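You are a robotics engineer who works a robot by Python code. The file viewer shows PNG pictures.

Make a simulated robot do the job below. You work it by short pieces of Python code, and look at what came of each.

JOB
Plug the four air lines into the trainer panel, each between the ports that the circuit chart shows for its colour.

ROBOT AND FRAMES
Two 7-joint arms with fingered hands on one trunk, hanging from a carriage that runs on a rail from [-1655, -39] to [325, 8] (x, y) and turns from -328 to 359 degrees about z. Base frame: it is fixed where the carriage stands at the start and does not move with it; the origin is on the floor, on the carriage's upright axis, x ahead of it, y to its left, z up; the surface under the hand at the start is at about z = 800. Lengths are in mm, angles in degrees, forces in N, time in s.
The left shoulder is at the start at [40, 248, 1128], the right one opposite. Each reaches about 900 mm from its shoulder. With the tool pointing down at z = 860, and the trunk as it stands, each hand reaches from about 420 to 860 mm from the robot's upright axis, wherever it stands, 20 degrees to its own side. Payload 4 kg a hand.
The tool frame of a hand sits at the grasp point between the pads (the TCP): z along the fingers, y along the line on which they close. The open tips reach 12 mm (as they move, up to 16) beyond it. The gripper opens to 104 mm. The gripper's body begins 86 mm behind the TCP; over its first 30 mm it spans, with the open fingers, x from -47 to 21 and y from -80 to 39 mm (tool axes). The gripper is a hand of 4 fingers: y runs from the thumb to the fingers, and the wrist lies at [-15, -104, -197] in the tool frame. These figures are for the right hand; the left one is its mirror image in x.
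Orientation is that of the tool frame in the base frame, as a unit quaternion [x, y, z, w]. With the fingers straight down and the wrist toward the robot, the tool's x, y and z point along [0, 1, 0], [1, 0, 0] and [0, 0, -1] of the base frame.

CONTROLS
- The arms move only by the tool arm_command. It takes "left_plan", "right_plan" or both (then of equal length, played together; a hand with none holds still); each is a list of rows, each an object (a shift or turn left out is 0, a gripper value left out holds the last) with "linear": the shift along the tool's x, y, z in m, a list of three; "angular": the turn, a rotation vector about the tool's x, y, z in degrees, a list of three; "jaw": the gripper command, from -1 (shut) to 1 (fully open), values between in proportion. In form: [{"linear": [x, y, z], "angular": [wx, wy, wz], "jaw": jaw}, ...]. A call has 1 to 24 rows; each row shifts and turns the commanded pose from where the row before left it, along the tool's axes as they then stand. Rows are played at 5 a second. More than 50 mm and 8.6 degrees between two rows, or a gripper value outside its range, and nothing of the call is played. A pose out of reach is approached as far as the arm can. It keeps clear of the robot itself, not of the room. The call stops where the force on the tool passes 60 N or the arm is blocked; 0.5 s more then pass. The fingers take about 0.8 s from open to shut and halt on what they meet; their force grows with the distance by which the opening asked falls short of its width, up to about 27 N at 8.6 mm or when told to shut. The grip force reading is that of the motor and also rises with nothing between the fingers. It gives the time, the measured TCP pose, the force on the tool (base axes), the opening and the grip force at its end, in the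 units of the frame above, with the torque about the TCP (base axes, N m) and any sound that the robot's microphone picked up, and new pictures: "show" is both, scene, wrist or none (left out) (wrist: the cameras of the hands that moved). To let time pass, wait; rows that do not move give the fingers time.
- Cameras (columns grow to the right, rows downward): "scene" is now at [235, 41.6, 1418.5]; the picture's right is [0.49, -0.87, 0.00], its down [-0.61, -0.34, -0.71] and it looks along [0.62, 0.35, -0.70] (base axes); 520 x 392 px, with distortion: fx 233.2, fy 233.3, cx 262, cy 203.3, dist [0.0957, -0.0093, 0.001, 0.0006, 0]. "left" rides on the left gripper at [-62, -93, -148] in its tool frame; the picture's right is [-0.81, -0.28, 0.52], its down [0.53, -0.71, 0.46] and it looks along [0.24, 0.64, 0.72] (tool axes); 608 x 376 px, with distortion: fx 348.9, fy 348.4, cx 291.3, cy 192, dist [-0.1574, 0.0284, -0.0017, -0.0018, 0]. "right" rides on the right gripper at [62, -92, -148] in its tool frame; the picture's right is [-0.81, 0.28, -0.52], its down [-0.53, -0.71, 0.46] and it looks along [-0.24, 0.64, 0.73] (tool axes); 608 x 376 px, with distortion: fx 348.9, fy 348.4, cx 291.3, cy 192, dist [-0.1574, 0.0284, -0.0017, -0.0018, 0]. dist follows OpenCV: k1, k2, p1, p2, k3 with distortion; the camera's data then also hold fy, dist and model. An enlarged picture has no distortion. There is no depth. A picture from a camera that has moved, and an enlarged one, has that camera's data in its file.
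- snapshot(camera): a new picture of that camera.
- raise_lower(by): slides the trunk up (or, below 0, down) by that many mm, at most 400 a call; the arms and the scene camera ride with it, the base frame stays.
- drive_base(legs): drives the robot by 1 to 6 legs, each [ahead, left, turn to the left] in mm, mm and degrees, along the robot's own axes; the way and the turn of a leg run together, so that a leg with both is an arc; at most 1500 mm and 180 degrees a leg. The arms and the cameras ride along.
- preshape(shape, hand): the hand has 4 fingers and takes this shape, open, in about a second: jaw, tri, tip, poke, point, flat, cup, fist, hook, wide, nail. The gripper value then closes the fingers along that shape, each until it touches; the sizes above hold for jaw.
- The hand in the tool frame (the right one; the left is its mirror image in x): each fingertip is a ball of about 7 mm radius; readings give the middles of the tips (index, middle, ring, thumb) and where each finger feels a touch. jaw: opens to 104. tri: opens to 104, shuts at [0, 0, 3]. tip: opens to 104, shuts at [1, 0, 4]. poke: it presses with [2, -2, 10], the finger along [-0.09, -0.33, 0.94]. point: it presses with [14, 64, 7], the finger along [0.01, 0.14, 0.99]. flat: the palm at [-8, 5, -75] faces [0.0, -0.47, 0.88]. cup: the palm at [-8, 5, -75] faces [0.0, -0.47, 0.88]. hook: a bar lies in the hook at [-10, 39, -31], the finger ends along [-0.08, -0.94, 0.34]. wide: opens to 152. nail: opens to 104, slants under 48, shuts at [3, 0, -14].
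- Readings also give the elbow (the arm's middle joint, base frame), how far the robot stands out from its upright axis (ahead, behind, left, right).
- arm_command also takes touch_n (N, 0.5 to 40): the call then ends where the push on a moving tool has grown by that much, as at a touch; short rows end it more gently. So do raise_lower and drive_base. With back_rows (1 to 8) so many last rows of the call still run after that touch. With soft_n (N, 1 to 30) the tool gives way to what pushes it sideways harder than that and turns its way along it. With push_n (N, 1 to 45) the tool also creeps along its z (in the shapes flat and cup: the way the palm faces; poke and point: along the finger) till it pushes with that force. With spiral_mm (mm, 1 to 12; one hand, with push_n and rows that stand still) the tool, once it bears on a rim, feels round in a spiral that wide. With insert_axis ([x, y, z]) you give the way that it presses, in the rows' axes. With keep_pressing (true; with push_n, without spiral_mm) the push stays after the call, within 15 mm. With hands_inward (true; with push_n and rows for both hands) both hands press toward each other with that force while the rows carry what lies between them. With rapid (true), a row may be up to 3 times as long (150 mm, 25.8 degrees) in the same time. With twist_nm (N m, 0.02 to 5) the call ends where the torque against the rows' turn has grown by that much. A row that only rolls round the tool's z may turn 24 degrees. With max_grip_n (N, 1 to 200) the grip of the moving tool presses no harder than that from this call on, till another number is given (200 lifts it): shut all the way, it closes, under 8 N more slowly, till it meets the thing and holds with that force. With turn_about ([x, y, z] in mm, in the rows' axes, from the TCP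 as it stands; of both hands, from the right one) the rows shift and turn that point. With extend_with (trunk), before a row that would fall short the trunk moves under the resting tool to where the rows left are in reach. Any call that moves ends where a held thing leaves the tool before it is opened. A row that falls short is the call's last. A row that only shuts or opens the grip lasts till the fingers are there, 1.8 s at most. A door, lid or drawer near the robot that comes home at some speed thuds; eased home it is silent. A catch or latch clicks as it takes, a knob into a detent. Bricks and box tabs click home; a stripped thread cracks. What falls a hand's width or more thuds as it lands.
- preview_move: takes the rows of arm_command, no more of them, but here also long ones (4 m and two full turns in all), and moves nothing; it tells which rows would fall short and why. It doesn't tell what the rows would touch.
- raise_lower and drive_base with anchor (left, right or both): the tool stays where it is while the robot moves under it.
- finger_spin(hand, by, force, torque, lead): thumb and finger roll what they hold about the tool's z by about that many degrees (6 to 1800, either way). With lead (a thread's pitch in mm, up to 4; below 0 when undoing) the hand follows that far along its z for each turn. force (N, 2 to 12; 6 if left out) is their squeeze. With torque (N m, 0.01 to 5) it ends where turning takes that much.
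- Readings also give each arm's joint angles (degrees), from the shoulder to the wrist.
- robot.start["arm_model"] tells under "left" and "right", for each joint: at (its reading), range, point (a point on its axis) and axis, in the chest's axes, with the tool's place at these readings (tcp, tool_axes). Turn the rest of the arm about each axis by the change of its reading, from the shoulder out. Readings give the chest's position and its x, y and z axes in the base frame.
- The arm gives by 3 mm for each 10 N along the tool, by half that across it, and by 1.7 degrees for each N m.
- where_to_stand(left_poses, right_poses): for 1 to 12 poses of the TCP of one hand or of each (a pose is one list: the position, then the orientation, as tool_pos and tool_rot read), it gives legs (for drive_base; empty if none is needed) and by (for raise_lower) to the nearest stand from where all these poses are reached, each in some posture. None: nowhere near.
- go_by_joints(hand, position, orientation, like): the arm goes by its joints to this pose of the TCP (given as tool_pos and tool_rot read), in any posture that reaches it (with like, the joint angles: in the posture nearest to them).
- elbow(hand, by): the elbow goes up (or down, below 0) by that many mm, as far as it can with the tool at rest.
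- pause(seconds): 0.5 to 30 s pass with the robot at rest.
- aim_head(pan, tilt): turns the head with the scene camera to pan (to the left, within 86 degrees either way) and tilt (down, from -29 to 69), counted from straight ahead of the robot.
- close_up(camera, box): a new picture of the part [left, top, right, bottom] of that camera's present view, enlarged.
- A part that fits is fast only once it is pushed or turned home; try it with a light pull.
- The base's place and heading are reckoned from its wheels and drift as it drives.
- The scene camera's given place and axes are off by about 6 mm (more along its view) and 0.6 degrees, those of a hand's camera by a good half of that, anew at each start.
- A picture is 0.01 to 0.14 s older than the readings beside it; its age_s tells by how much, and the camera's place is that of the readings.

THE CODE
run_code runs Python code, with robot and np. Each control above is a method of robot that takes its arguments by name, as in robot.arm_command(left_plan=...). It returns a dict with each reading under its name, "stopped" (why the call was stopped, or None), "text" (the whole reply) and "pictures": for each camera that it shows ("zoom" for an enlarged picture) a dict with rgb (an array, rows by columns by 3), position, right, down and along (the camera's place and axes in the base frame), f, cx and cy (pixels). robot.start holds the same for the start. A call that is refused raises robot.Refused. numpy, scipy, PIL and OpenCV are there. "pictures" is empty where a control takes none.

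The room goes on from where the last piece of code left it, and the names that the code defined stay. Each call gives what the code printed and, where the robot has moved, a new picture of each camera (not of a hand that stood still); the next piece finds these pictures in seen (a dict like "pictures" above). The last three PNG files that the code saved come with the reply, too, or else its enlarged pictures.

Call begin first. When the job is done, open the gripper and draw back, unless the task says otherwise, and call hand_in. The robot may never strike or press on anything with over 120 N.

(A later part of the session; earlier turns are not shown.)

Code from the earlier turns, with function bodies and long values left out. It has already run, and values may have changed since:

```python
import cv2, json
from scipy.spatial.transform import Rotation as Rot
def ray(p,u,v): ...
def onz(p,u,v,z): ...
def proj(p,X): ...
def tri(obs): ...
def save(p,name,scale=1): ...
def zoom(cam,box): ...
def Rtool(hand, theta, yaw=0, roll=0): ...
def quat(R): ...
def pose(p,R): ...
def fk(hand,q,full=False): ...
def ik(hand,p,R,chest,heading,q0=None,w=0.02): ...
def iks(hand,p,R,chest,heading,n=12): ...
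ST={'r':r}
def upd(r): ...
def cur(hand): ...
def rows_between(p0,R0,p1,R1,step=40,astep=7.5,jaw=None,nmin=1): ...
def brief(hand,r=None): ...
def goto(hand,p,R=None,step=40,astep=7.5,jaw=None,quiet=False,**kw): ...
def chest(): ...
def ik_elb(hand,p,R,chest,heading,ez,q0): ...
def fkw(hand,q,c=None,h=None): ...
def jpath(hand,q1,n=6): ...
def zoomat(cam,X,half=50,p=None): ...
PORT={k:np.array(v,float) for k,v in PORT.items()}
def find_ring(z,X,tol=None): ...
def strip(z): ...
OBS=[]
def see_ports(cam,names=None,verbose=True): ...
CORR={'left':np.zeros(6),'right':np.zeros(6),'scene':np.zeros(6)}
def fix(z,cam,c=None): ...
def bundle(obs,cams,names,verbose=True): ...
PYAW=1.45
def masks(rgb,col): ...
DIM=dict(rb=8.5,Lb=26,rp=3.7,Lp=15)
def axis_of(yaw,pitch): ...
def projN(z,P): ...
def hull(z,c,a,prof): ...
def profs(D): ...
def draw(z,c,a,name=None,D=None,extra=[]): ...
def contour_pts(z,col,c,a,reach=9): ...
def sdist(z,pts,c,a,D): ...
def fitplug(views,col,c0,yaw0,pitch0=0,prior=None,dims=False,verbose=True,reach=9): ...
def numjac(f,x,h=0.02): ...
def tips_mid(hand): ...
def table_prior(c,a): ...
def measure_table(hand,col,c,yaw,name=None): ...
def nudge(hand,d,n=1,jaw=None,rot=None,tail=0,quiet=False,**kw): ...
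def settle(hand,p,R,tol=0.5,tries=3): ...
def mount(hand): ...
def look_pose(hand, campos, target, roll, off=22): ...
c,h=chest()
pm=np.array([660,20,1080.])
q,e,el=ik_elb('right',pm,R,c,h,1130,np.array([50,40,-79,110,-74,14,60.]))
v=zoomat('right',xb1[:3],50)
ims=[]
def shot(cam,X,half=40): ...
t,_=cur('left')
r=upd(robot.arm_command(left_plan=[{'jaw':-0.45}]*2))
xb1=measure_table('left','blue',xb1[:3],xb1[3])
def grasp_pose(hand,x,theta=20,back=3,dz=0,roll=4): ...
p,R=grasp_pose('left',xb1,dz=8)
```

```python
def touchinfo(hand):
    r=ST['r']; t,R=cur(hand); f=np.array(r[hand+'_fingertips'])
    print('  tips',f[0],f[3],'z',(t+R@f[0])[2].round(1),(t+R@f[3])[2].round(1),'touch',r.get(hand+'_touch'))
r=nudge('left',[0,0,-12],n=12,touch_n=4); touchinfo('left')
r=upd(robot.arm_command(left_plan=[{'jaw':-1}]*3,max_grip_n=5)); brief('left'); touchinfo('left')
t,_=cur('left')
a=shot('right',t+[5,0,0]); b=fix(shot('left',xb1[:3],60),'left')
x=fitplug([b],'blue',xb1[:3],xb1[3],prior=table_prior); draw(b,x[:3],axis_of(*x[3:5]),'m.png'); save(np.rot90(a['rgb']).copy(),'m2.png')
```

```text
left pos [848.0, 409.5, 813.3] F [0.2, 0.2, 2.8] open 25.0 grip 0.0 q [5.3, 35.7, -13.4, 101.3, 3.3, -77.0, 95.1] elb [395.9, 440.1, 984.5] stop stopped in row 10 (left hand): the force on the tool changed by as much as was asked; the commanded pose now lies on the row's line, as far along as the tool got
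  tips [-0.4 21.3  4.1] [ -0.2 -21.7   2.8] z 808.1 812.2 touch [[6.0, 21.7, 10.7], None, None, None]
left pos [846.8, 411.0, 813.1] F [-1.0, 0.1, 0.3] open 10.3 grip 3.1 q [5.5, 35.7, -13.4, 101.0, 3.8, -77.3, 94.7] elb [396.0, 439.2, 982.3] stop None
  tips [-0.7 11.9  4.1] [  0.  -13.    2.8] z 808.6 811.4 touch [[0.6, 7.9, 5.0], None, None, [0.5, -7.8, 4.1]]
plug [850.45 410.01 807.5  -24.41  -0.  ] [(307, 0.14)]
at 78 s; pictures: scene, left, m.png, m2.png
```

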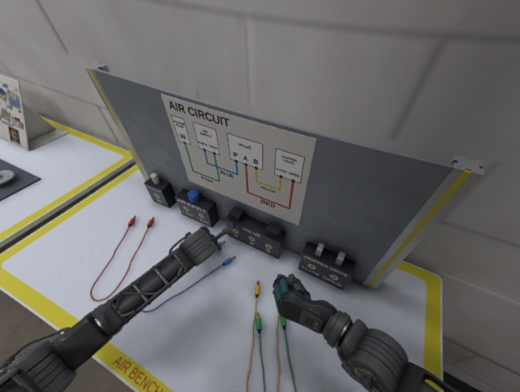

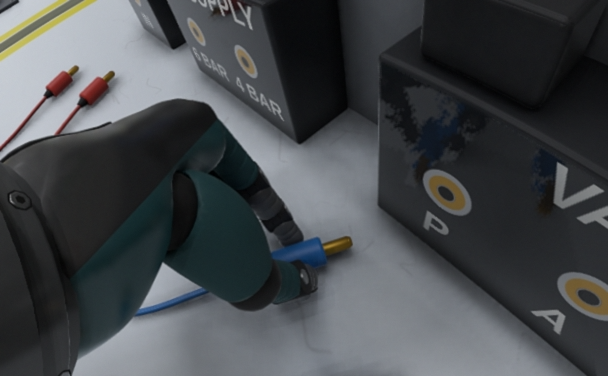

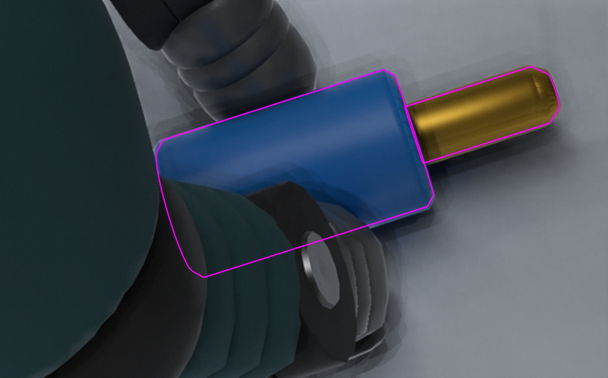

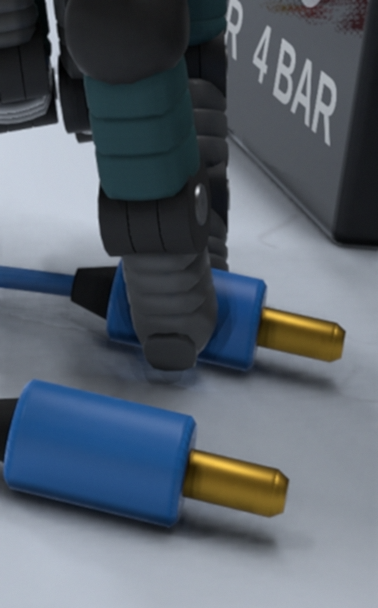

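```python
for g in (9,13,17):
    r=upd(robot.arm_command(left_plan=[{'jaw':-1}]*3,max_grip_n=g)); brief('left'); touchinfo('left')
    tc=r.get('left_touch')
    if tc and tc[0] and tc[3] and tc[0][1]-tc[3][1]<14.8: break
```

```text
left pos [847.1, 411.0, 813.6] F [0.0, -0.1, 0.9] open 8.3 grip 3.7 q [5.5, 35.7, -13.4, 101.0, 3.8, -77.3, 94.7] elb [396.0, 439.2, 982.3] stop None
  tips [-0.7 11.9  4.1] [  0.  -13.    2.8] z 809.1 811.9 touch [[1.0, 7.9, 5.8], None, None, [-0.2, -7.9, 4.3]]
left pos [847.0, 411.1, 813.2] F [0.4, -0.6, 0.2] open 11.1 grip 5.7 q [5.5, 35.7, -13.4, 101.0, 3.8, -77.3, 94.7] elb [396.0, 439.2, 982.3] stop None
  tips [-0.7 11.9  4.1] [ -0.4 -13.3   2.8] z 808.7 811.7 touch [[0.1, 7.9, 4.5], None, None, [-0.2, -6.3, 2.8]]
at 79 s; pictures: scene
```

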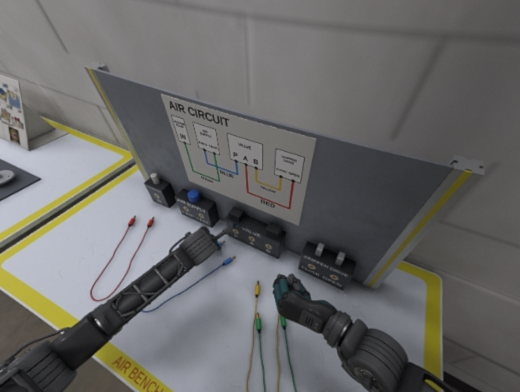

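```python
for i in range(3):
    r=upd(robot.pause(seconds=0.7)); print(r['left_opening'],r['left_grasp_force'],r['left_force']); touchinfo('left')
for g in (13,18):
    r=upd(robot.arm_command(left_plan=[{'jaw':-1}]*6,max_grip_n=g)); print(g,r['left_opening'],r['left_grasp_force'],r['left_force']); touchinfo('left')
```

```text
11.1 5.2 [-0.2, -0.4, 0.3]
  tips [-0.7 11.9  4.1] [ -0.4 -13.3   2.8] z 808.7 811.7 touch [[0.2, 8.3, 4.7], None, None, [-0.1, -6.7, 2.6]]
11.1 5.8 [0.1, -0.2, 0.7]
  tips [-0.7 11.9  4.1] [ -0.4 -13.3   2.8] z 808.7 811.7 touch [[0.5, 8.1, 5.0], None, None, [-0.1, -7.5, 2.9]]
11.1 6.0 [0.0, -0.3, 0.6]
  tips [-0.7 11.9  4.1] [ -0.4 -13.3   2.8] z 808.7 811.7 touch [[0.3, 8.3, 5.5], None, None, [0.4, -6.5, 2.2]]
13 9.9 5.7 [-0.5, -0.1, 0.4]
  tips [-0.7 11.9  4.1] [ -0.8 -12.    2.7] z 808.7 811.8 touch [[0.3, 8.2, 5.3], None, None, [-0.8, -7.1, 3.0]]
18 10.5 8.2 [-0.9, 0.3, -0.2]
  tips [-0.7 11.9  4.1] [ -0.8 -12.    2.7] z 808.6 811.7 touch [[-1.4, 7.7, 4.2], None, None, [-1.3, -6.4, 3.6]]
at 84 s; pictures: scene
```

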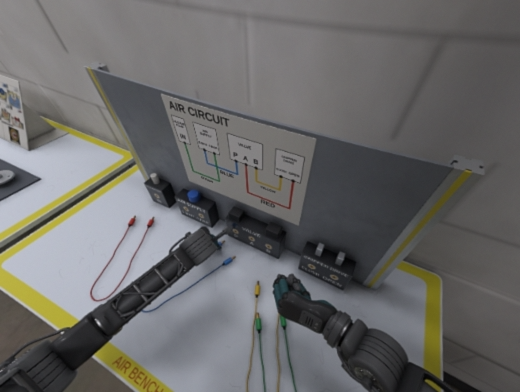

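```python
nudge('left',[0,0,16],n=3); nudge('left',[-15,10,35],n=4,tail=2); touchinfo('left')
cc,pp,e=bundle(OBS,['left','scene','right'],list(PORT)); CORR.update(cc)
HOLD={}
def inhand(hand,col,others=(),name='h.png',guess=None,wy=3):
    t,R=cur(hand)
    cg,ag=guess or HOLD[hand]
    c0=t+R@cg; a0=R@ag
    views=[fix(zoomat(hand,c0+a0*8,62),hand)]+[fix(zoomat(o,c0+a0*8,45),o) for o in others]
    f=np.array(ST['r'][hand+'_fingertips']); ym=(f[0][1]+f[3][1])/2
    def pr(c,a):
        ct=R.T@(c-t); at=R.T@a
        s=-(ct[0]*at[0]+(ct[2]-3.5)*at[2])
        return [wy*((ct+at*s)[1]-0.0)]
    x=fitplug(views,col,c0,np.degrees(np.arctan2(a0[1],a0[0])),np.degrees(np.arcsin(a0[2])),prior=pr)
    a=axis_of(*x[3:5]); ct=R.T@(x[:3]-t); at=R.T@a
    HOLD[hand]=(ct,at)
    print('in hand centre',ct,'axis',at,'tip world',x[:3]+a*(DIM['Lb']/2+DIM['Lp']),'yaw/pitch',x[3:5])
    ims=[draw(v,x[:3],a) for v in views]; hh=max(i.shape[0] for i in ims)
    save(np.hstack([np.pad(i,((0,hh-i.shape[0]),(0,0),(0,0))) for i in ims]),name)
    return x
t,R=cur('left'); a=R.T@axis_of(-24,0)
x=inhand('left','blue',['right'],guess=(np.array([0,0,4.5])+3*a,a))
x=inhand('left','blue',name='h2.png')
```

```text
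left pos [847.8, 410.2, 829.5] F [0.5, 0.6, -0.1] open 10.5 grip 8.4 q [5.6, 36.2, -12.5, 103.1, 4.7, -79.4, 94.1] elb [397.5, 444.2, 984.3] stop None
left pos [833.7, 421.2, 864.4] F [-0.1, 0.0, -1.1] open 10.5 grip 7.9 q [3.6, 38.9, -8.5, 109.2, 7.9, -83.6, 92.5] elb [388.9, 457.5, 993.1] stop None
  tips [-0.7 11.9  4.1] [  0.  -13.    3.5] z 859.9 862.1 touch [[-1.2, 8.7, 3.7], None, None, [-0.3, -7.4, 3.2]]
rms 0.47 max 2.16
left [-0.31 -0.62 -2.78 -0.06 -0.14  0.09] [1.06 0.79 0.53 0.1  0.12 0.08]
scene [-2.36  0.12  0.21 -0.17  0.07  0.21] [4.57 5.1  2.92 0.36 0.31 0.17]
right [-1.76 -0.77 -1.02 -0.    0.04  0.13] [2.15 1.88 2.4  0.17 0.19 0.34]
IN [897.21 731.78 856.42] [0.79 0.88 0.89]
6 [900.89 587.45 856.28] [0.59 0.64 0.6 ]
4 [902.46 517.44 856.05] [0.57 0.62 0.58]
P [906.11 367.41 855.24] [0.59 0.52 0.54]
A [907.55 302.11 854.95] [0.64 0.53 0.58]
B [908.77 236.89 854.64] [0.76 0.55 0.82]
CL [911.97  86.25 853.92] [1.3  0.96 1.51]
OP [914.46  15.82 852.1 ] [14.56  1.9  26.22]
plug [835.71 421.05 861.56 -20.66   0.32] [(296, 0.46), (491, 0.15)]
in hand centre [-0.86  0.79  3.28] axis [-0.94  0.01  0.33] tip world [863.54 410.56 861.72] yaw/pitch [-20.66   0.32]
plug [834.89 420.77 864.07 -22.03  -0.41] [(292, 0.11)]
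in hand centre [-1.08  0.05  0.74] axis [-0.94 -0.01  0.35] tip world [862.47 409.61 863.86] yaw/pitch [-22.03  -0.41]
at 87 s; pictures: scene, left, h.png, h2.png
```

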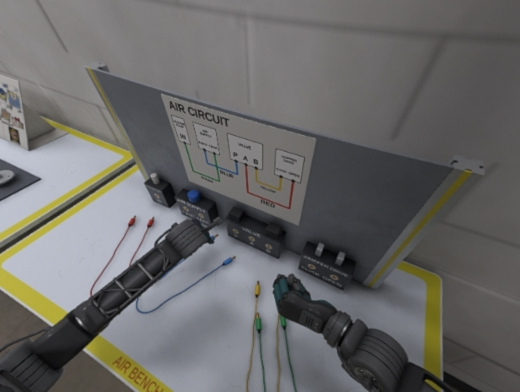

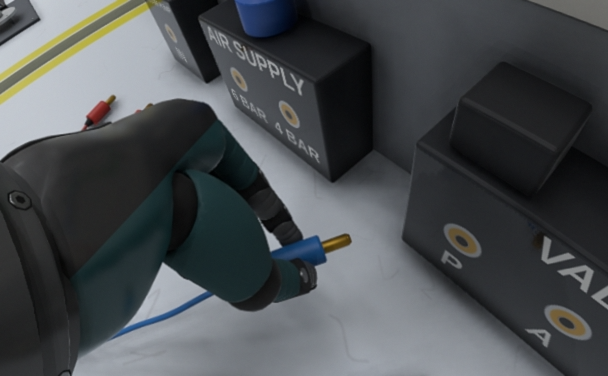

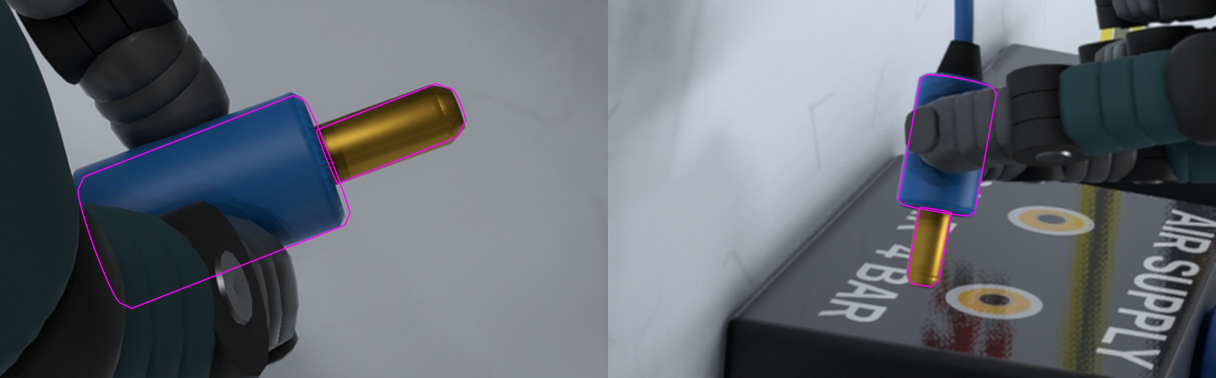

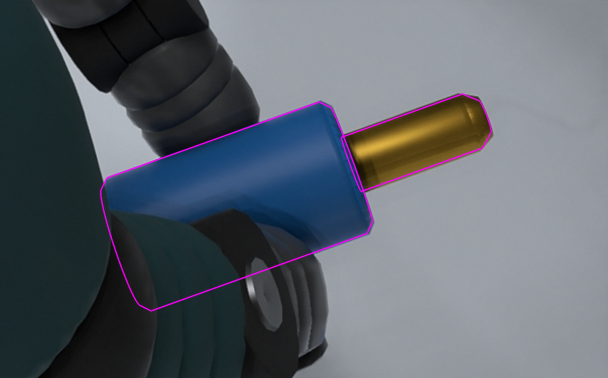

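```python
NIN=axis_of(PYAW,0); LT=DIM['Lb']/2+DIM['Lp']
def align_R(hand,R0):
    a=R0@HOLD[hand][1]; ax=np.cross(a,NIN); s=np.linalg.norm(ax)
    return Rot.from_rotvec(ax/max(s,1e-9)*np.arctan2(s,a@NIN)).as_matrix()@R0
def standoff_pose(hand,port,gap,R0):
    R=align_R(hand,R0); ct,at=HOLD[hand]
    return PORT[port]-NIN*gap-R@(ct+at*LT),R
def ring_fit(z,X):
    # shift of the ring's picture against its forecast, from the orange area near it
    hsv=cv2.cvtColor(z['rgb'],cv2.COLOR_RGB2HSV)
    b=find_ring(z,X,tol=10*z['f']/np.linalg.norm(X-z['position']))
    return None if b is None else np.array(b[1:3])
def register(z,X,uv):
    o,d=ray(z,*uv); s=(X-o)-d*((X-o)@d); z=dict(z); z['position']=z['position']+s; return z,s
def relmeasure(hand,col,port,others=(),name='h.png',wy=0.3):
    t,R=cur(hand); cg,ag=HOLD[hand]; c0=t+R@cg; a0=R@ag; X=PORT[port]; views=[]
    for cam in (hand,)+tuple(others):
        p=robot.snapshot(camera=cam)['pictures'][cam]
        mid=(c0-a0*10+X)/2; span=np.linalg.norm(proj(p,c0-a0*16)-proj(p,X+NIN*12))
        z=fix(zoomat(cam,mid,max(44,span*(0.62 if cam==hand else 0.95)),p),cam)
        uv=ring_fit(z,X)
        if uv is None: print(cam,'no ring')
        else:
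            z,s=register(z,X,uv); print(cam,'shift',s)
        views.append(z)
    def pr(c,a):
        ct=R.T@(c-t); at=R.T@a; s=-(ct[0]*at[0]+(ct[2]-3.5)*at[2])
        return [wy*((ct+at*s)[1])]
    x=fitplug(views,col,c0,np.degrees(np.arctan2(a0[1],a0[0])),np.degrees(np.arcsin(a0[2])),prior=pr)
    a=axis_of(*x[3:5]); HOLD[hand]=(R.T@(x[:3]-t),R.T@a)
    d=x[:3]+a*LT-X; side=np.cross([0,0,1],NIN)
    print('tip-port: along %.1f left %.1f up %.1f | yaw err %.1f pitch %.1f'%(d@NIN,d@side,d[2],x[3]-PYAW,x[4]),'hold',HOLD[hand])
    ims=[draw(v,x[:3],a,extra=[X]) for v in views]; hh=max(i.shape[0] for i in ims)
    save(np.hstack([np.pad(i,((0,hh-i.shape[0]),(0,0),(0,0))) for i in ims]),name)
    return d,a
HOLD['left']=(np.array([-0.86,0.79,3.28]),np.array([-0.94,0.0,0.34]))
p,R=standoff_pose('left','6',30,Rtool('left',20,PYAW,-4))
goto('left',p+[-10,0,10],R,step=25); goto('left',p,R,step=5); upd(robot.pause(seconds=0.5))
d,a=relmeasure('left','blue','6',['right'])
```

```text
left pos [829.4, 583.7, 869.6] F [-0.4, 0.1, 0.7] open 10.5 grip 8.4 q [6.6, 41.1, 2.7, 93.8, 7.6, -84.2, 97.1] elb [399.0, 471.5, 1011.4] stop None
   err [ 0.1 -1.6 -0.2] 0.32
left pos [838.6, 586.4, 860.1] F [0.4, -0.2, -0.3] open 10.5 grip 8.0 q [8.9, 40.4, 0.9, 90.5, 6.4, -82.8, 96.9] elb [410.9, 467.5, 1011.0] stop None
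   err [-0.7  1.1  0.3] 0.39
left no ring
right no ring
plug [841.8  588.08 857.81  -0.63   1.11] [(265, 0.31), (380, 0.24)]
tip-port: along -29.4 left 1.0 up 1.4 | yaw err -2.1 pitch 1.1 hold (array([-2.37,  1.86,  3.27]), array([-0.95, -0.04,  0.32]))
at 91 s; pictures: scene, left, h.png
```

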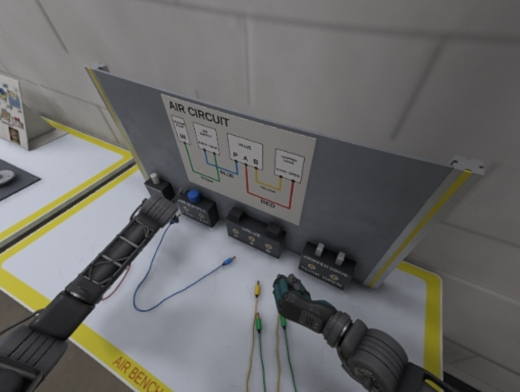

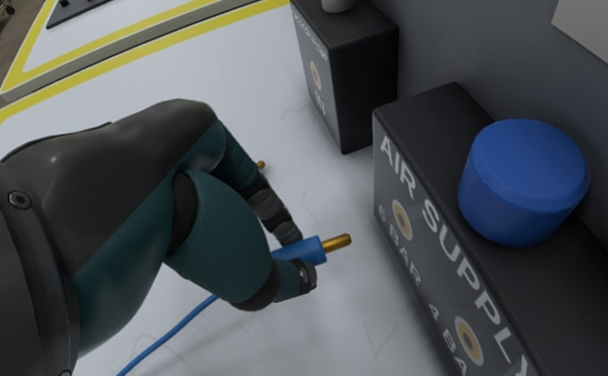

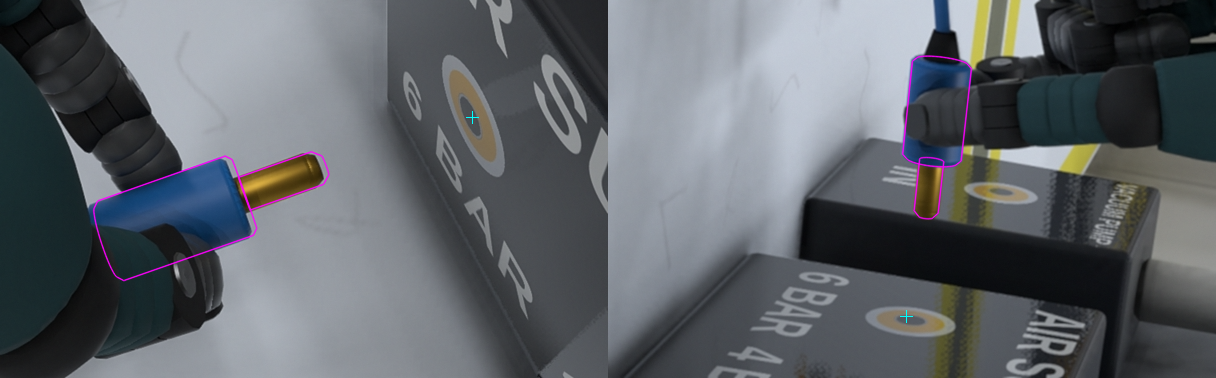

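```python
from scipy.ndimage import map_coordinates
SIDE=np.cross([0,0,1],NIN); UP=np.array([0,0,1.])
def ring_fit(z,X,rng_mm=6,dbg=False):
    im=cv2.GaussianBlur(z['rgb'].astype(np.float32),(0,0),0.8)
    g=im.mean(2); o=im[...,0]-im[...,2]
    t=np.linspace(0,2*np.pi,72,endpoint=False); C=np.outer(np.cos(t),SIDE)+np.outer(np.sin(t),UP)
    U={r_:projN(z,X+C*r_) for r_ in (3.0,4.9,7.8,9.4,10.7,12.3)}
    def S(ch,r_,s): 
        uv=U[r_][None]+s[:,None]; return map_coordinates(ch,[uv[...,1],uv[...,0]],order=1,mode='nearest')
    def score(s):
        return (np.clip(S(g,10.7,s)-S(g,12.3,s),-20,60)+np.clip(S(o,7.8,s)-S(o,9.4,s),-20,60)+np.clip(S(o,4.9,s)-S(o,3.0,s),-20,60)).mean(1)
    k=z['f']/((X-z['position'])@z['along']); best=np.zeros(2)
    gx=np.arange(-rng_mm,rng_mm+.01,0.25)*k; s=np.array(np.meshgrid(gx,gx)).reshape(2,-1).T
    sc=score(s); b=s[sc.argmax()]
    gx=np.arange(-1.2,1.21,0.06)*k; s=b+np.array(np.meshgrid(gx,gx)).reshape(2,-1).T
    sc=score(s); w=np.clip(sc-0.9*sc.max(),0,None); b=(s*w[:,None]).sum(0)/w.sum()
    if dbg: print('ring score',sc.max())
    return None if sc.max()<45 else proj(z,X)+b
p,R=look_pose('right',np.array([660,130,925.]),[880,585,850],-100)
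goto('right',p,R); upd(robot.pause(seconds=0.5))
d,a=relmeasure('left','blue','6',['right'])
```

```text
right pos [758.3, 283.4, 970.7] F [-0.3, -0.7, -0.2] open 12.4 grip 0.0 q [26.5, 2.9, -63.7, 92.7, -143.6, 13.6, 101.8] elb [505.9, -227.0, 964.5] stop None
   err [ 0.1  2.9 -1.9] 0.43
left shift [ 0.11 -0.54 -0.23]
right shift [-2.04  1.28  1.28]
plug [841.51 587.81 856.68   0.98   1.57] [(264, 0.23), (340, 0.27)]
tip-port: along -29.6 left 1.6 up 0.6 | yaw err -0.5 pitch 1.6 hold (array([-1.67,  1.57,  4.34]), array([-0.95, -0.01,  0.31]))
at 94 s; pictures: scene, right, h.png
```

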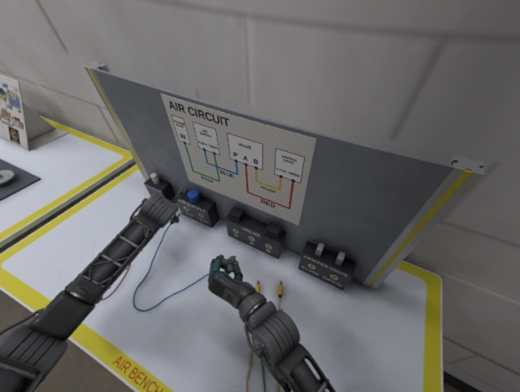

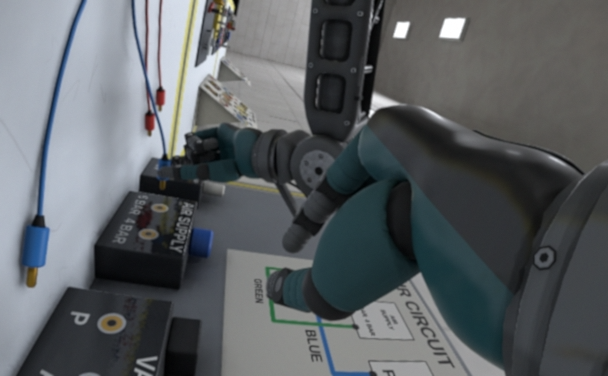

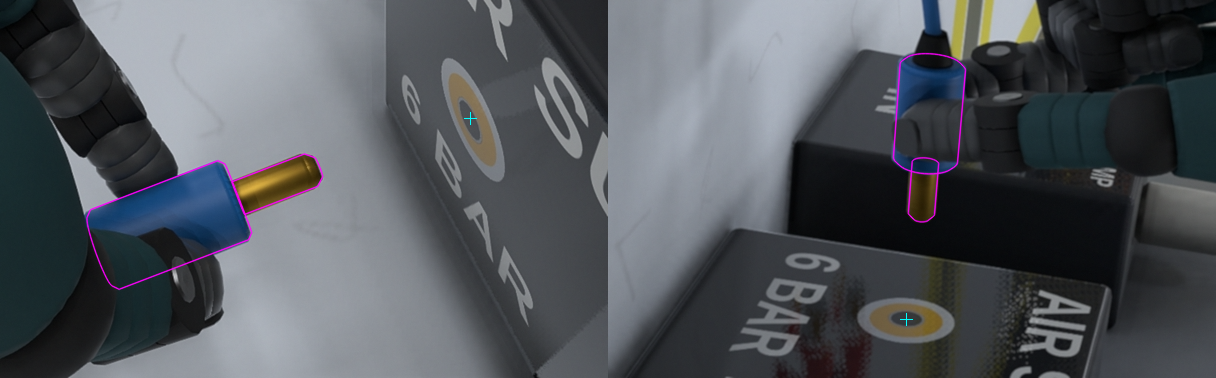

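```python
r=upd(robot.arm_command(left_plan=[{'jaw':-1}]*4,max_grip_n=28)); brief('left'); touchinfo('left')
def correct(hand,d,a,gap,gain=1.0,again=0.8,n=4,quiet=False):
    t,R=cur(hand); ct,at=HOLD[hand]; tip=R@(ct+at*LT)
    rv=np.cross(a,NIN)*again; dR=Rot.from_rotvec(rv).as_matrix()
    lat=d-NIN*(d@NIN)
    mv=-lat*gain+NIN*(-gap-d@NIN)-(dR@tip-tip)
    return nudge(hand,mv,n=n,rot=np.degrees(rv),tail=2,quiet=quiet)
correct('left',d,a,8)
d,a=relmeasure('left','blue','6',['right'])
```

```text
left pos [838.5, 586.4, 860.3] F [0.2, 0.3, -0.6] open 9.8 grip 12.4 q [8.8, 40.4, 1.0, 90.6, 6.4, -82.8, 96.9] elb [407.9, 468.0, 1010.9] stop None
  tips [-0.7 11.9  4.1] [ -1.2 -11.9   2.9] z 855.9 858.8 touch [[-0.7, 7.5, 3.9], None, None, [-1.3, -7.7, 3.0]]
left pos [859.8, 584.5, 860.2] F [0.0, 0.3, 0.8] open 9.8 grip 12.3 q [14.9, 39.0, -2.1, 85.3, 5.0, -83.5, 96.0] elb [437.3, 464.3, 1010.9] stop None
left no ring
right shift [-2.09  1.33  1.41]
plug [862.32 585.49 856.71   1.11   0.56] [(349, 0.12), (485, 0.47)]
tip-port: along -8.9 left -1.2 up 0.1 | yaw err -0.3 pitch 0.6 hold (array([-1.32,  1.14,  4.06]), array([-0.95, -0.01,  0.31]))
at 96 s; pictures: scene, left, h.png
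```

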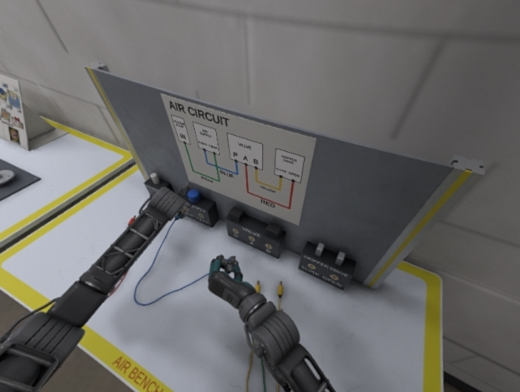

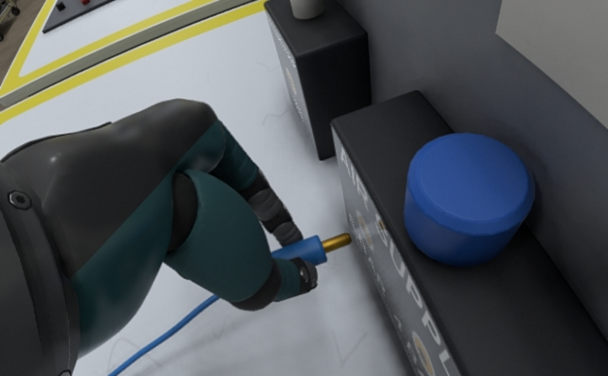

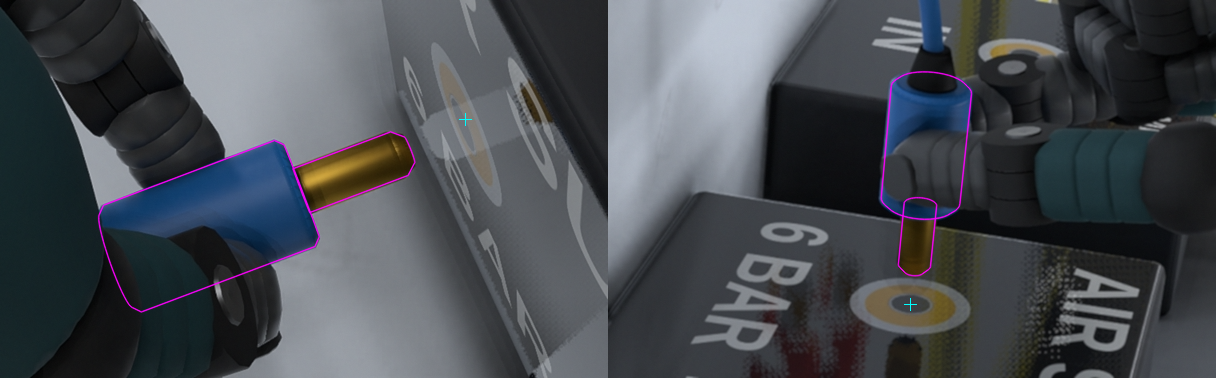

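```python
r=nudge('left',NIN*4+SIDE*0.5,n=3,touch_n=4)
r=nudge('left',NIN*13,n=10,touch_n=4)
def depth(hand,port):
    t,R=cur(hand); ct,at=HOLD[hand]; d=t+R@(ct+at*LT)-PORT[port]; return np.array([d@NIN,d@SIDE,d[2]])
print(depth('left','6'))
def look(port,cams,name='h.png',half=50):
    ims=[zoomat(cm,PORT[port]-NIN*14,half+(25 if cm=='left' else 0))['rgb'] for cm in cams]; hh=max(i.shape[0] for i in ims)
    save(np.hstack([np.pad(i,((0,hh-i.shape[0]),(0,0),(0,0))) for i in ims]),name)
look('6',['left','right'])
```

```text
left pos [864.2, 584.3, 859.4] F [-0.2, -0.5, 0.5] open 9.8 grip 12.1 q [15.6, 38.8, -2.4, 84.4, 4.9, -83.1, 95.8] elb [439.7, 460.4, 1012.9] stop None
left pos [874.0, 587.1, 859.7] F [-1.2, 0.5, 0.5] open 8.8 grip 21.3 q [18.2, 38.7, -4.2, 81.7, 4.9, -82.4, 95.9] elb [447.4, 459.4, 1015.5] stop stopped in row 10 (left hand): the force on the tool changed by as much as was asked; the commanded pose now lies on the row's line, as far along as the tool got
[ 5.39  1.05 -0.43]
at 100 s; pictures: scene, left, h.png
```

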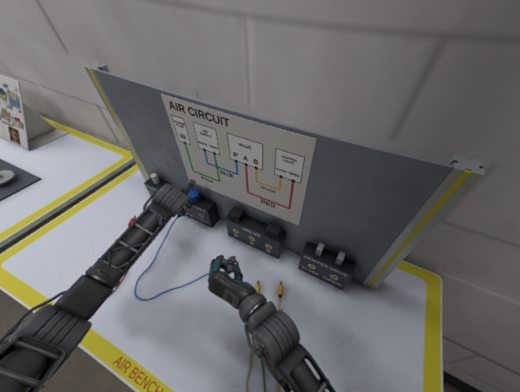

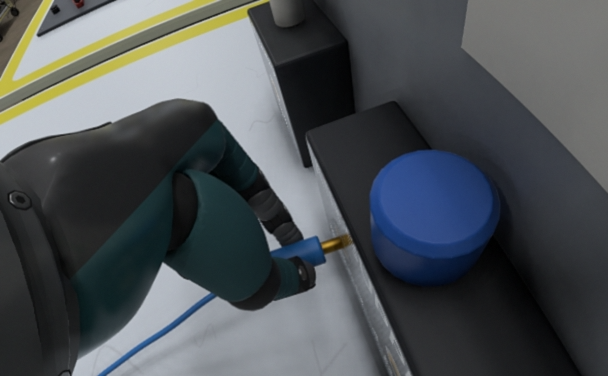

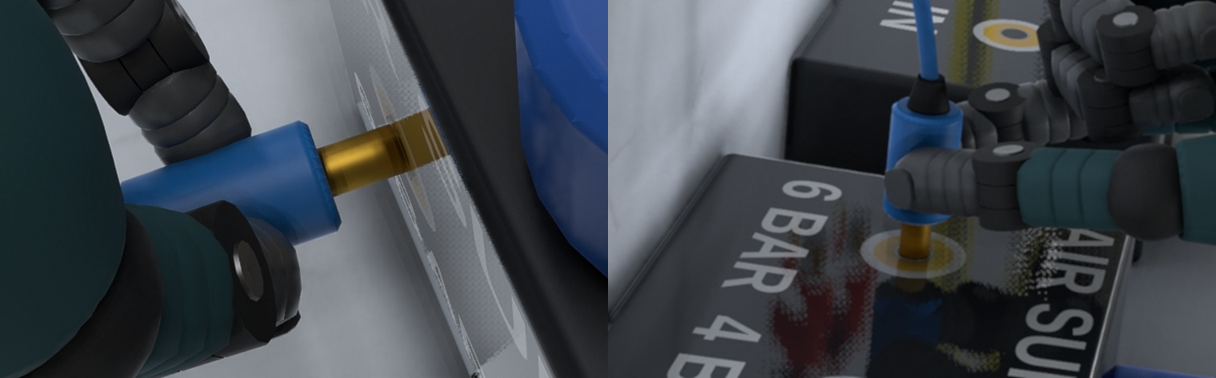

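```python
def sound(r):
    return [ (k,v) for k,v in r.items() if 'sound' in k or 'hear' in k or 'mic' in k]
r=nudge('left',NIN*14,n=14,touch_n=14); print(depth('left','6'),sound(r)); touchinfo('left')
look('6',['left','right'])
```

```text
left pos [879.6, 586.1, 860.8] F [-7.3, -2.1, 2.1] open 7.1 grip 27.4 q [20.2, 38.1, -5.0, 79.7, 4.4, -82.8, 95.2] elb [459.0, 455.3, 1018.0] stop stopped in row 14 (left hand): the force on the tool changed by as much as was asked; the commanded pose now lies on the row's line, as far along as the tool got
[10.92 -0.02  0.28] []
  tips [-1.2 11.8  3.6] [ -0.8 -10.1   3.4] z 857.0 858.5 touch [[-1.1, 8.2, 4.2], None, None, [0.8, -6.9, 2.5]]
at 103 s; pictures: scene, left, h.png
```

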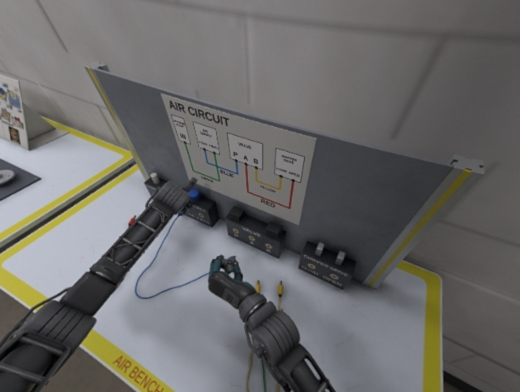

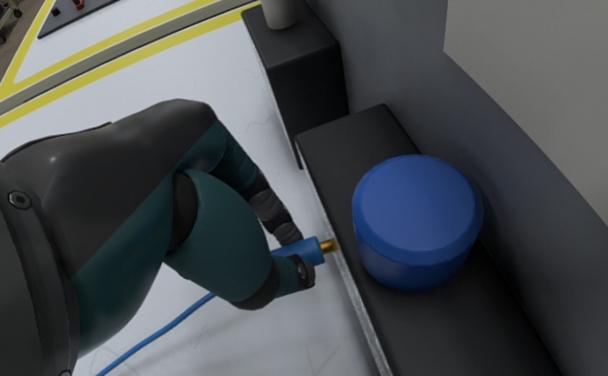

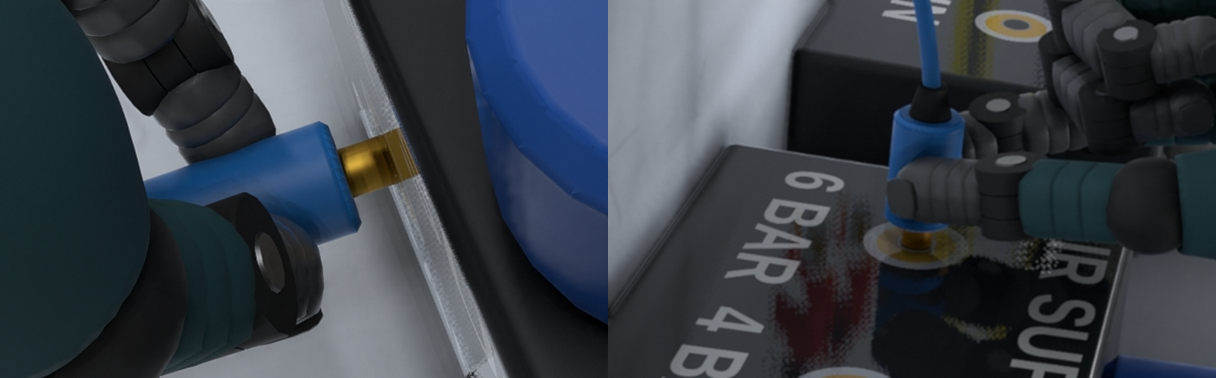

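```python
for i in range(5):
    r=nudge('left',NIN*2.5+[0,0,0.0],n=3,tail=1,touch_n=18,quiet=True); print(depth('left','6'),r['left_force'],r['left_grasp_force'],r['left_opening'],sound(r),r['stopped'])
    if r['left_force'][0]<-22 or depth('left','6')[0]>17.5 or sound(r): break
touchinfo('left')
look('6',['left','right'])
```

```text
[11.49 -0.38 -0.95] [-12.0, -3.0, 3.7] 27.7 7.1 [] None
[12.   -0.19 -1.35] [-16.0, -2.8, 4.1] 27.6 7.8 [] None
[15.62  0.61  0.2 ] [-15.3, -2.3, 4.9] 27.4 7.9 [] None
[17.22  0.47 -0.6 ] [-16.7, -4.5, 5.7] 26.9 7.9 [] None
[18.53  1.13 -0.56] [-18.1, -2.2, 6.6] 27.2 7.9 [] None
  tips [-0.4 11.3  4.2] [  7.4 -10.3   1.6] z 855.5 857.0 touch [[0.2, 8.0, 3.7], None, None, [5.7, -6.2, 1.5]]
at 109 s; pictures: scene, left, h.png
```

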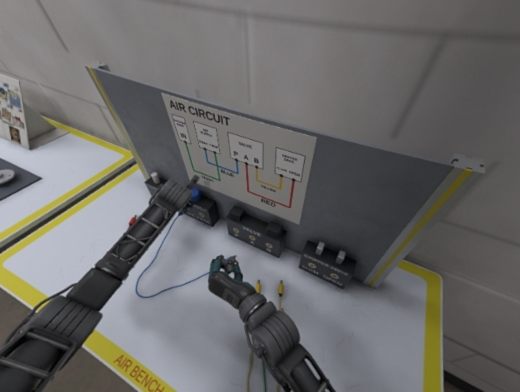

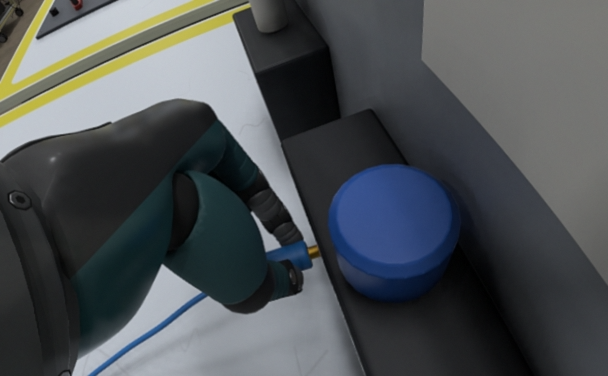

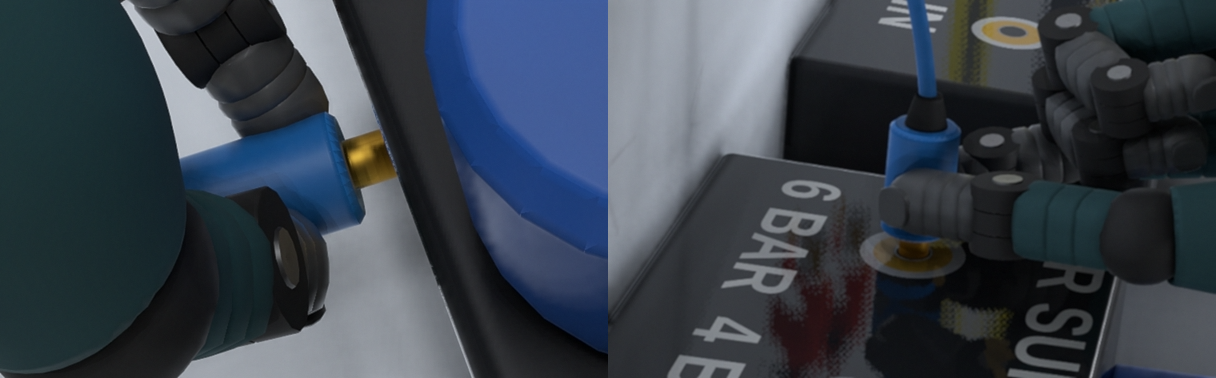

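```python
r=nudge('left',-NIN*6+[0,0,1.0],n=4,tail=3); print(r['left_mean force']); touchinfo('left')
def portmeasure(col,port,cams,name='h.png',dep=10,fixed=False):
    X=PORT[port]; c0=X+NIN*(dep-LT); views=[]
    for cam in cams:
        z=fix(zoomat(cam,X-NIN*14,70 if cam=='left' else 44),cam)
        uv=ring_fit(z,X,rng_mm=4)
        if uv is None: print(cam,'no ring')
        else: z,s=register(z,X,uv); print(cam,'shift',s)
        views.append(z)
    def pr(c,a):
        s=((X-c)@NIN)/(a@NIN); e=c+a*s-X; return [1.5*e@SIDE,1.5*e[2]]
    x=fitplug(views,col,c0,PYAW,0,prior=pr,reach=5); a=axis_of(*x[3:5]); d=x[:3]+a*LT-X
    print('tip-port: along %.1f left %.1f up %.1f | yaw err %.1f pitch %.1f'%(d@NIN,d@SIDE,d[2],x[3]-PYAW,x[4]))
    ims=[draw(v,x[:3],a,extra=[X]) for v in views]; hh=max(i.shape[0] for i in ims)
    save(np.hstack([np.pad(i,((0,hh-i.shape[0]),(0,0),(0,0))) for i in ims]),name)
    return x
x=portmeasure('blue','6',['left','right'])
```

```text
left pos [886.1, 587.6, 859.4] F [-7.8, -1.8, 2.5] open 7.8 grip 27.2 q [21.7, 37.5, -5.3, 78.0, 4.0, -82.3, 94.9] elb [467.5, 450.9, 1020.8] stop None
[-8.5, -2.01, 2.82]
  tips [-0.4 11.3  4.2] [  5.8 -10.8   1.5] z 854.8 856.9 touch [[0.2, 7.7, 4.0], None, None, [5.6, -7.2, 2.4]]
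left no ring
right shift [-1.06  0.62  0.35]
plug [880.24 589.27 856.8   -2.02   1.04] [(358, 0.44), (450, 0.79)]
tip-port: along 9.1 left 0.5 up 0.4 | yaw err -3.5 pitch 1.0
at 111 s; pictures: scene, h.png
```

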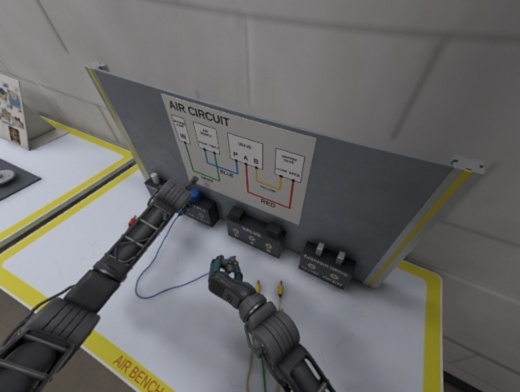

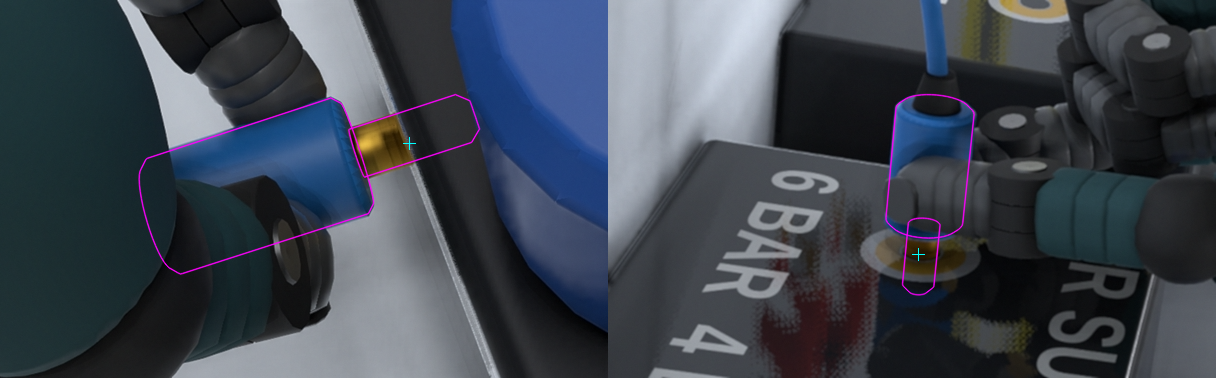

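```python
def meanF(hand):
    r=upd(robot.pause(seconds=0.6)); return np.array(r[hand+'_mean force'])
r=nudge('left',-NIN*4+SIDE*(-0.7)+[0,0,0.7],n=3,tail=3); print(r['left_mean force']); touchinfo('left')
r=upd(robot.arm_command(left_plan=[{'jaw':-1}]*5,max_grip_n=4)); brief('left'); touchinfo('left'); print(r['left_mean force'])
x=portmeasure('blue','6',['left','right'])
```

```text
left pos [886.9, 586.6, 861.2] F [-0.4, 1.9, -0.2] open 7.7 grip 27.4 q [21.0, 37.6, -5.1, 78.8, 4.1, -82.2, 95.1] elb [461.9, 452.4, 1018.3] stop None
[-1.25, 1.78, -0.78]
  tips [-0.4 11.3  4.2] [  5.5 -11.    2.3] z 856.6 858.0 touch [[-0.4, 8.1, 4.1], None, None, [5.2, -7.0, 2.2]]
left pos [886.6, 586.2, 861.4] F [-3.6, 1.2, 0.6] open 8.4 grip 4.4 q [21.0, 37.6, -5.0, 78.9, 4.2, -82.2, 95.0] elb [461.9, 452.4, 1018.3] stop None
  tips [-1.1 12.4  4.8] [  5.6 -13.4   3.1] z 856.4 857.6 touch [[-0.9, 8.2, 5.8], None, None, [5.6, -7.3, 2.8]]
[-2.31, 1.0, 0.22]
left no ring
right shift [-1.3   0.89  1.32]
plug [880.57 587.83 856.65   0.3    1.61] [(367, 0.7), (456, 0.93)]
tip-port: along 9.4 left 0.2 up 0.5 | yaw err -1.1 pitch 1.6
at 113 s; pictures: scene, h.png
```

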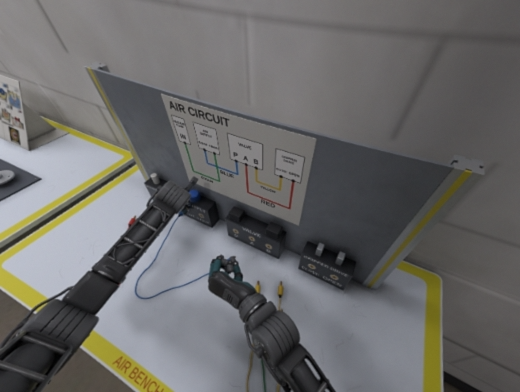

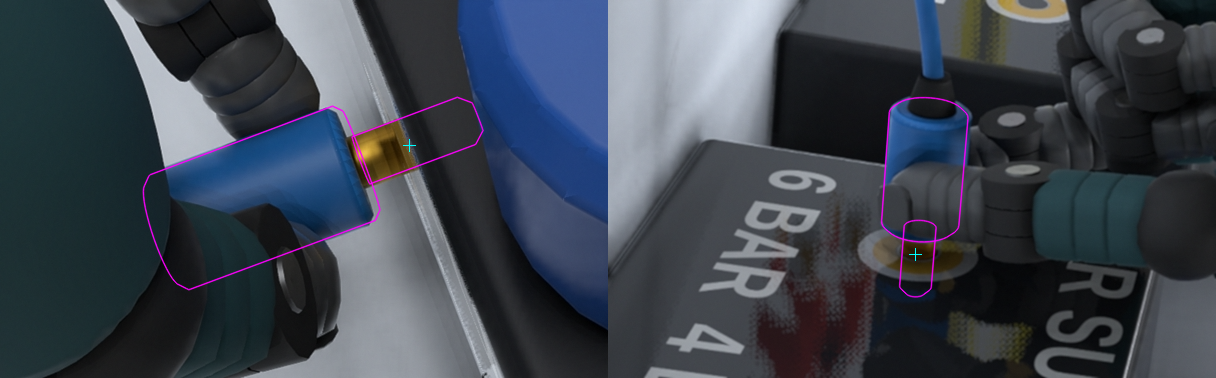

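```python
r=upd(robot.arm_command(left_plan=[{'jaw':-0.45}]*4)); brief('left'); touchinfo('left')
nudge('left',-NIN*22+[0,0,0],n=4,tail=2)
x=portmeasure('blue','6',['left','right'])
```

```text
left pos [885.1, 586.9, 859.9] F [0.4, -0.7, 0.4] open 29.9 grip 0.2 q [21.0, 37.6, -5.1, 78.8, 4.2, -82.1, 95.0] elb [461.9, 452.4, 1018.3] stop None
  tips [ 0.3 21.1  4.2] [  0.7 -22.4   2.8] z 854.4 858.5 touch None
left pos [862.7, 585.0, 861.0] F [0.5, 0.6, 0.4] open 29.9 grip 0.1 q [15.7, 38.8, -2.5, 84.5, 5.1, -83.5, 95.7] elb [441.1, 459.3, 1011.1] stop None
left no ring
right shift [-1.18  0.63 -0.02]
plug [880.19 586.83 856.39  -0.36   2.42] [(271, 0.19), (398, 0.52)]
tip-port: along 9.0 left -1.1 up 0.7 | yaw err -1.8 pitch 2.4
at 117 s; pictures: scene, left, h.png
```

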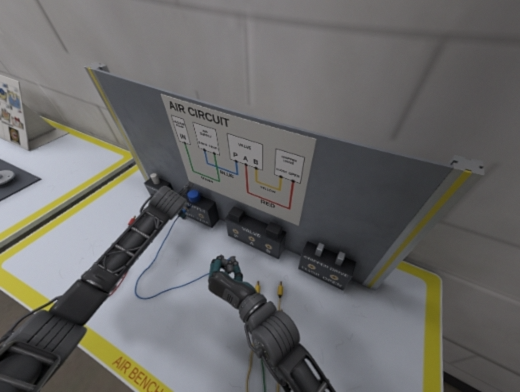

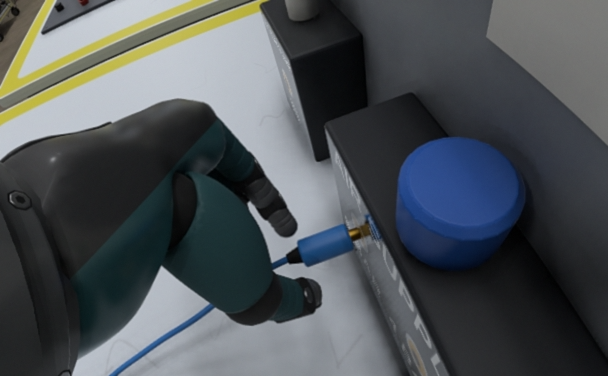

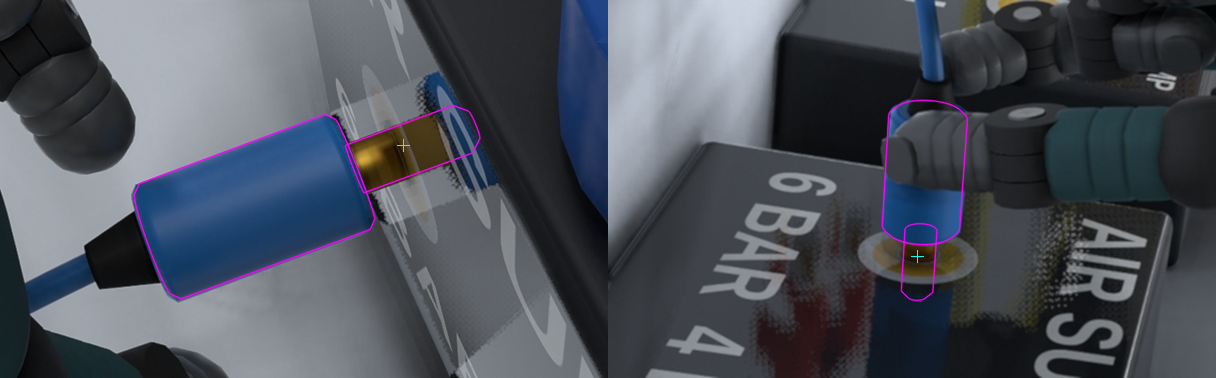

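```python
def pinch_pose(hand,g,theta,yaw,roll=0,off=(0,0.5,3.6)):
    R=Rtool(hand,theta,yaw,roll); return np.array(g,float)-R@np.array(off),R
def approach(hand,p,R,tol=0.8,tries=4,gain=0.55):
    for i in range(tries):
        p0,R0=cur(hand)
        if np.linalg.norm(p-p0)<tol: break
        nudge(hand,(p-p0)*gain,n=1,rot=np.degrees(Rot.from_matrix(R@R0.T).as_rotvec())*gain,tail=2,quiet=True)
    p0,R0=cur(hand); print('approach err',(p0-p).round(1),round(np.degrees(Rot.from_matrix(R0.T@R).magnitude()),2))
g=PORT['6']-NIN*45+[0,0,-1.0]
p,R=pinch_pose('left',g,52,PYAW)
goto('left',p+[0,0,3],R,astep=4); goto('left',p,R); upd(robot.pause(seconds=0.5)); approach('left',p,R); brief('left'); touchinfo('left')
x=portmeasure('blue','6',['left','right'])
```

```text
left pos [854.6, 585.4, 860.8] F [0.4, 0.0, 0.5] open 29.9 grip 0.0 q [-6.4, 32.6, 8.5, 96.0, -13.8, -51.0, 122.0] elb [341.1, 432.8, 979.0] stop None
   err [ 1.5 -0.4 -0.4] 0.19
left pos [851.8, 585.5, 856.4] F [0.3, -0.1, -0.2] open 29.9 grip 0.0 q [-6.6, 32.3, 8.5, 95.8, -14.2, -50.6, 122.2] elb [338.4, 434.2, 973.9] stop None
   err [-1.3 -0.3 -1.8] 0.11
approach err [ 0.1 -0.5  0.1] 0.11
left pos [853.2, 585.3, 858.3] F [0.1, 0.3, 0.1] open 29.9 grip 0.0 q [-6.5, 32.3, 8.5, 95.9, -14.2, -50.8, 122.1] elb [340.7, 433.2, 976.0] stop None
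  tips [ 0.3 21.1  4.2] [  0.7 -22.4   2.8] z 855.4 856.1 touch None
left shift [1.22 0.17 1.16]
right shift [-1.1   0.52 -0.47]
plug [881.04 587.38 856.67   0.65   0.12] [(251, 0.3), (454, 0.65)]
tip-port: along 9.9 left -0.0 up -0.2 | yaw err -0.8 pitch 0.1
at 121 s; pictures: scene, left, h.png
```

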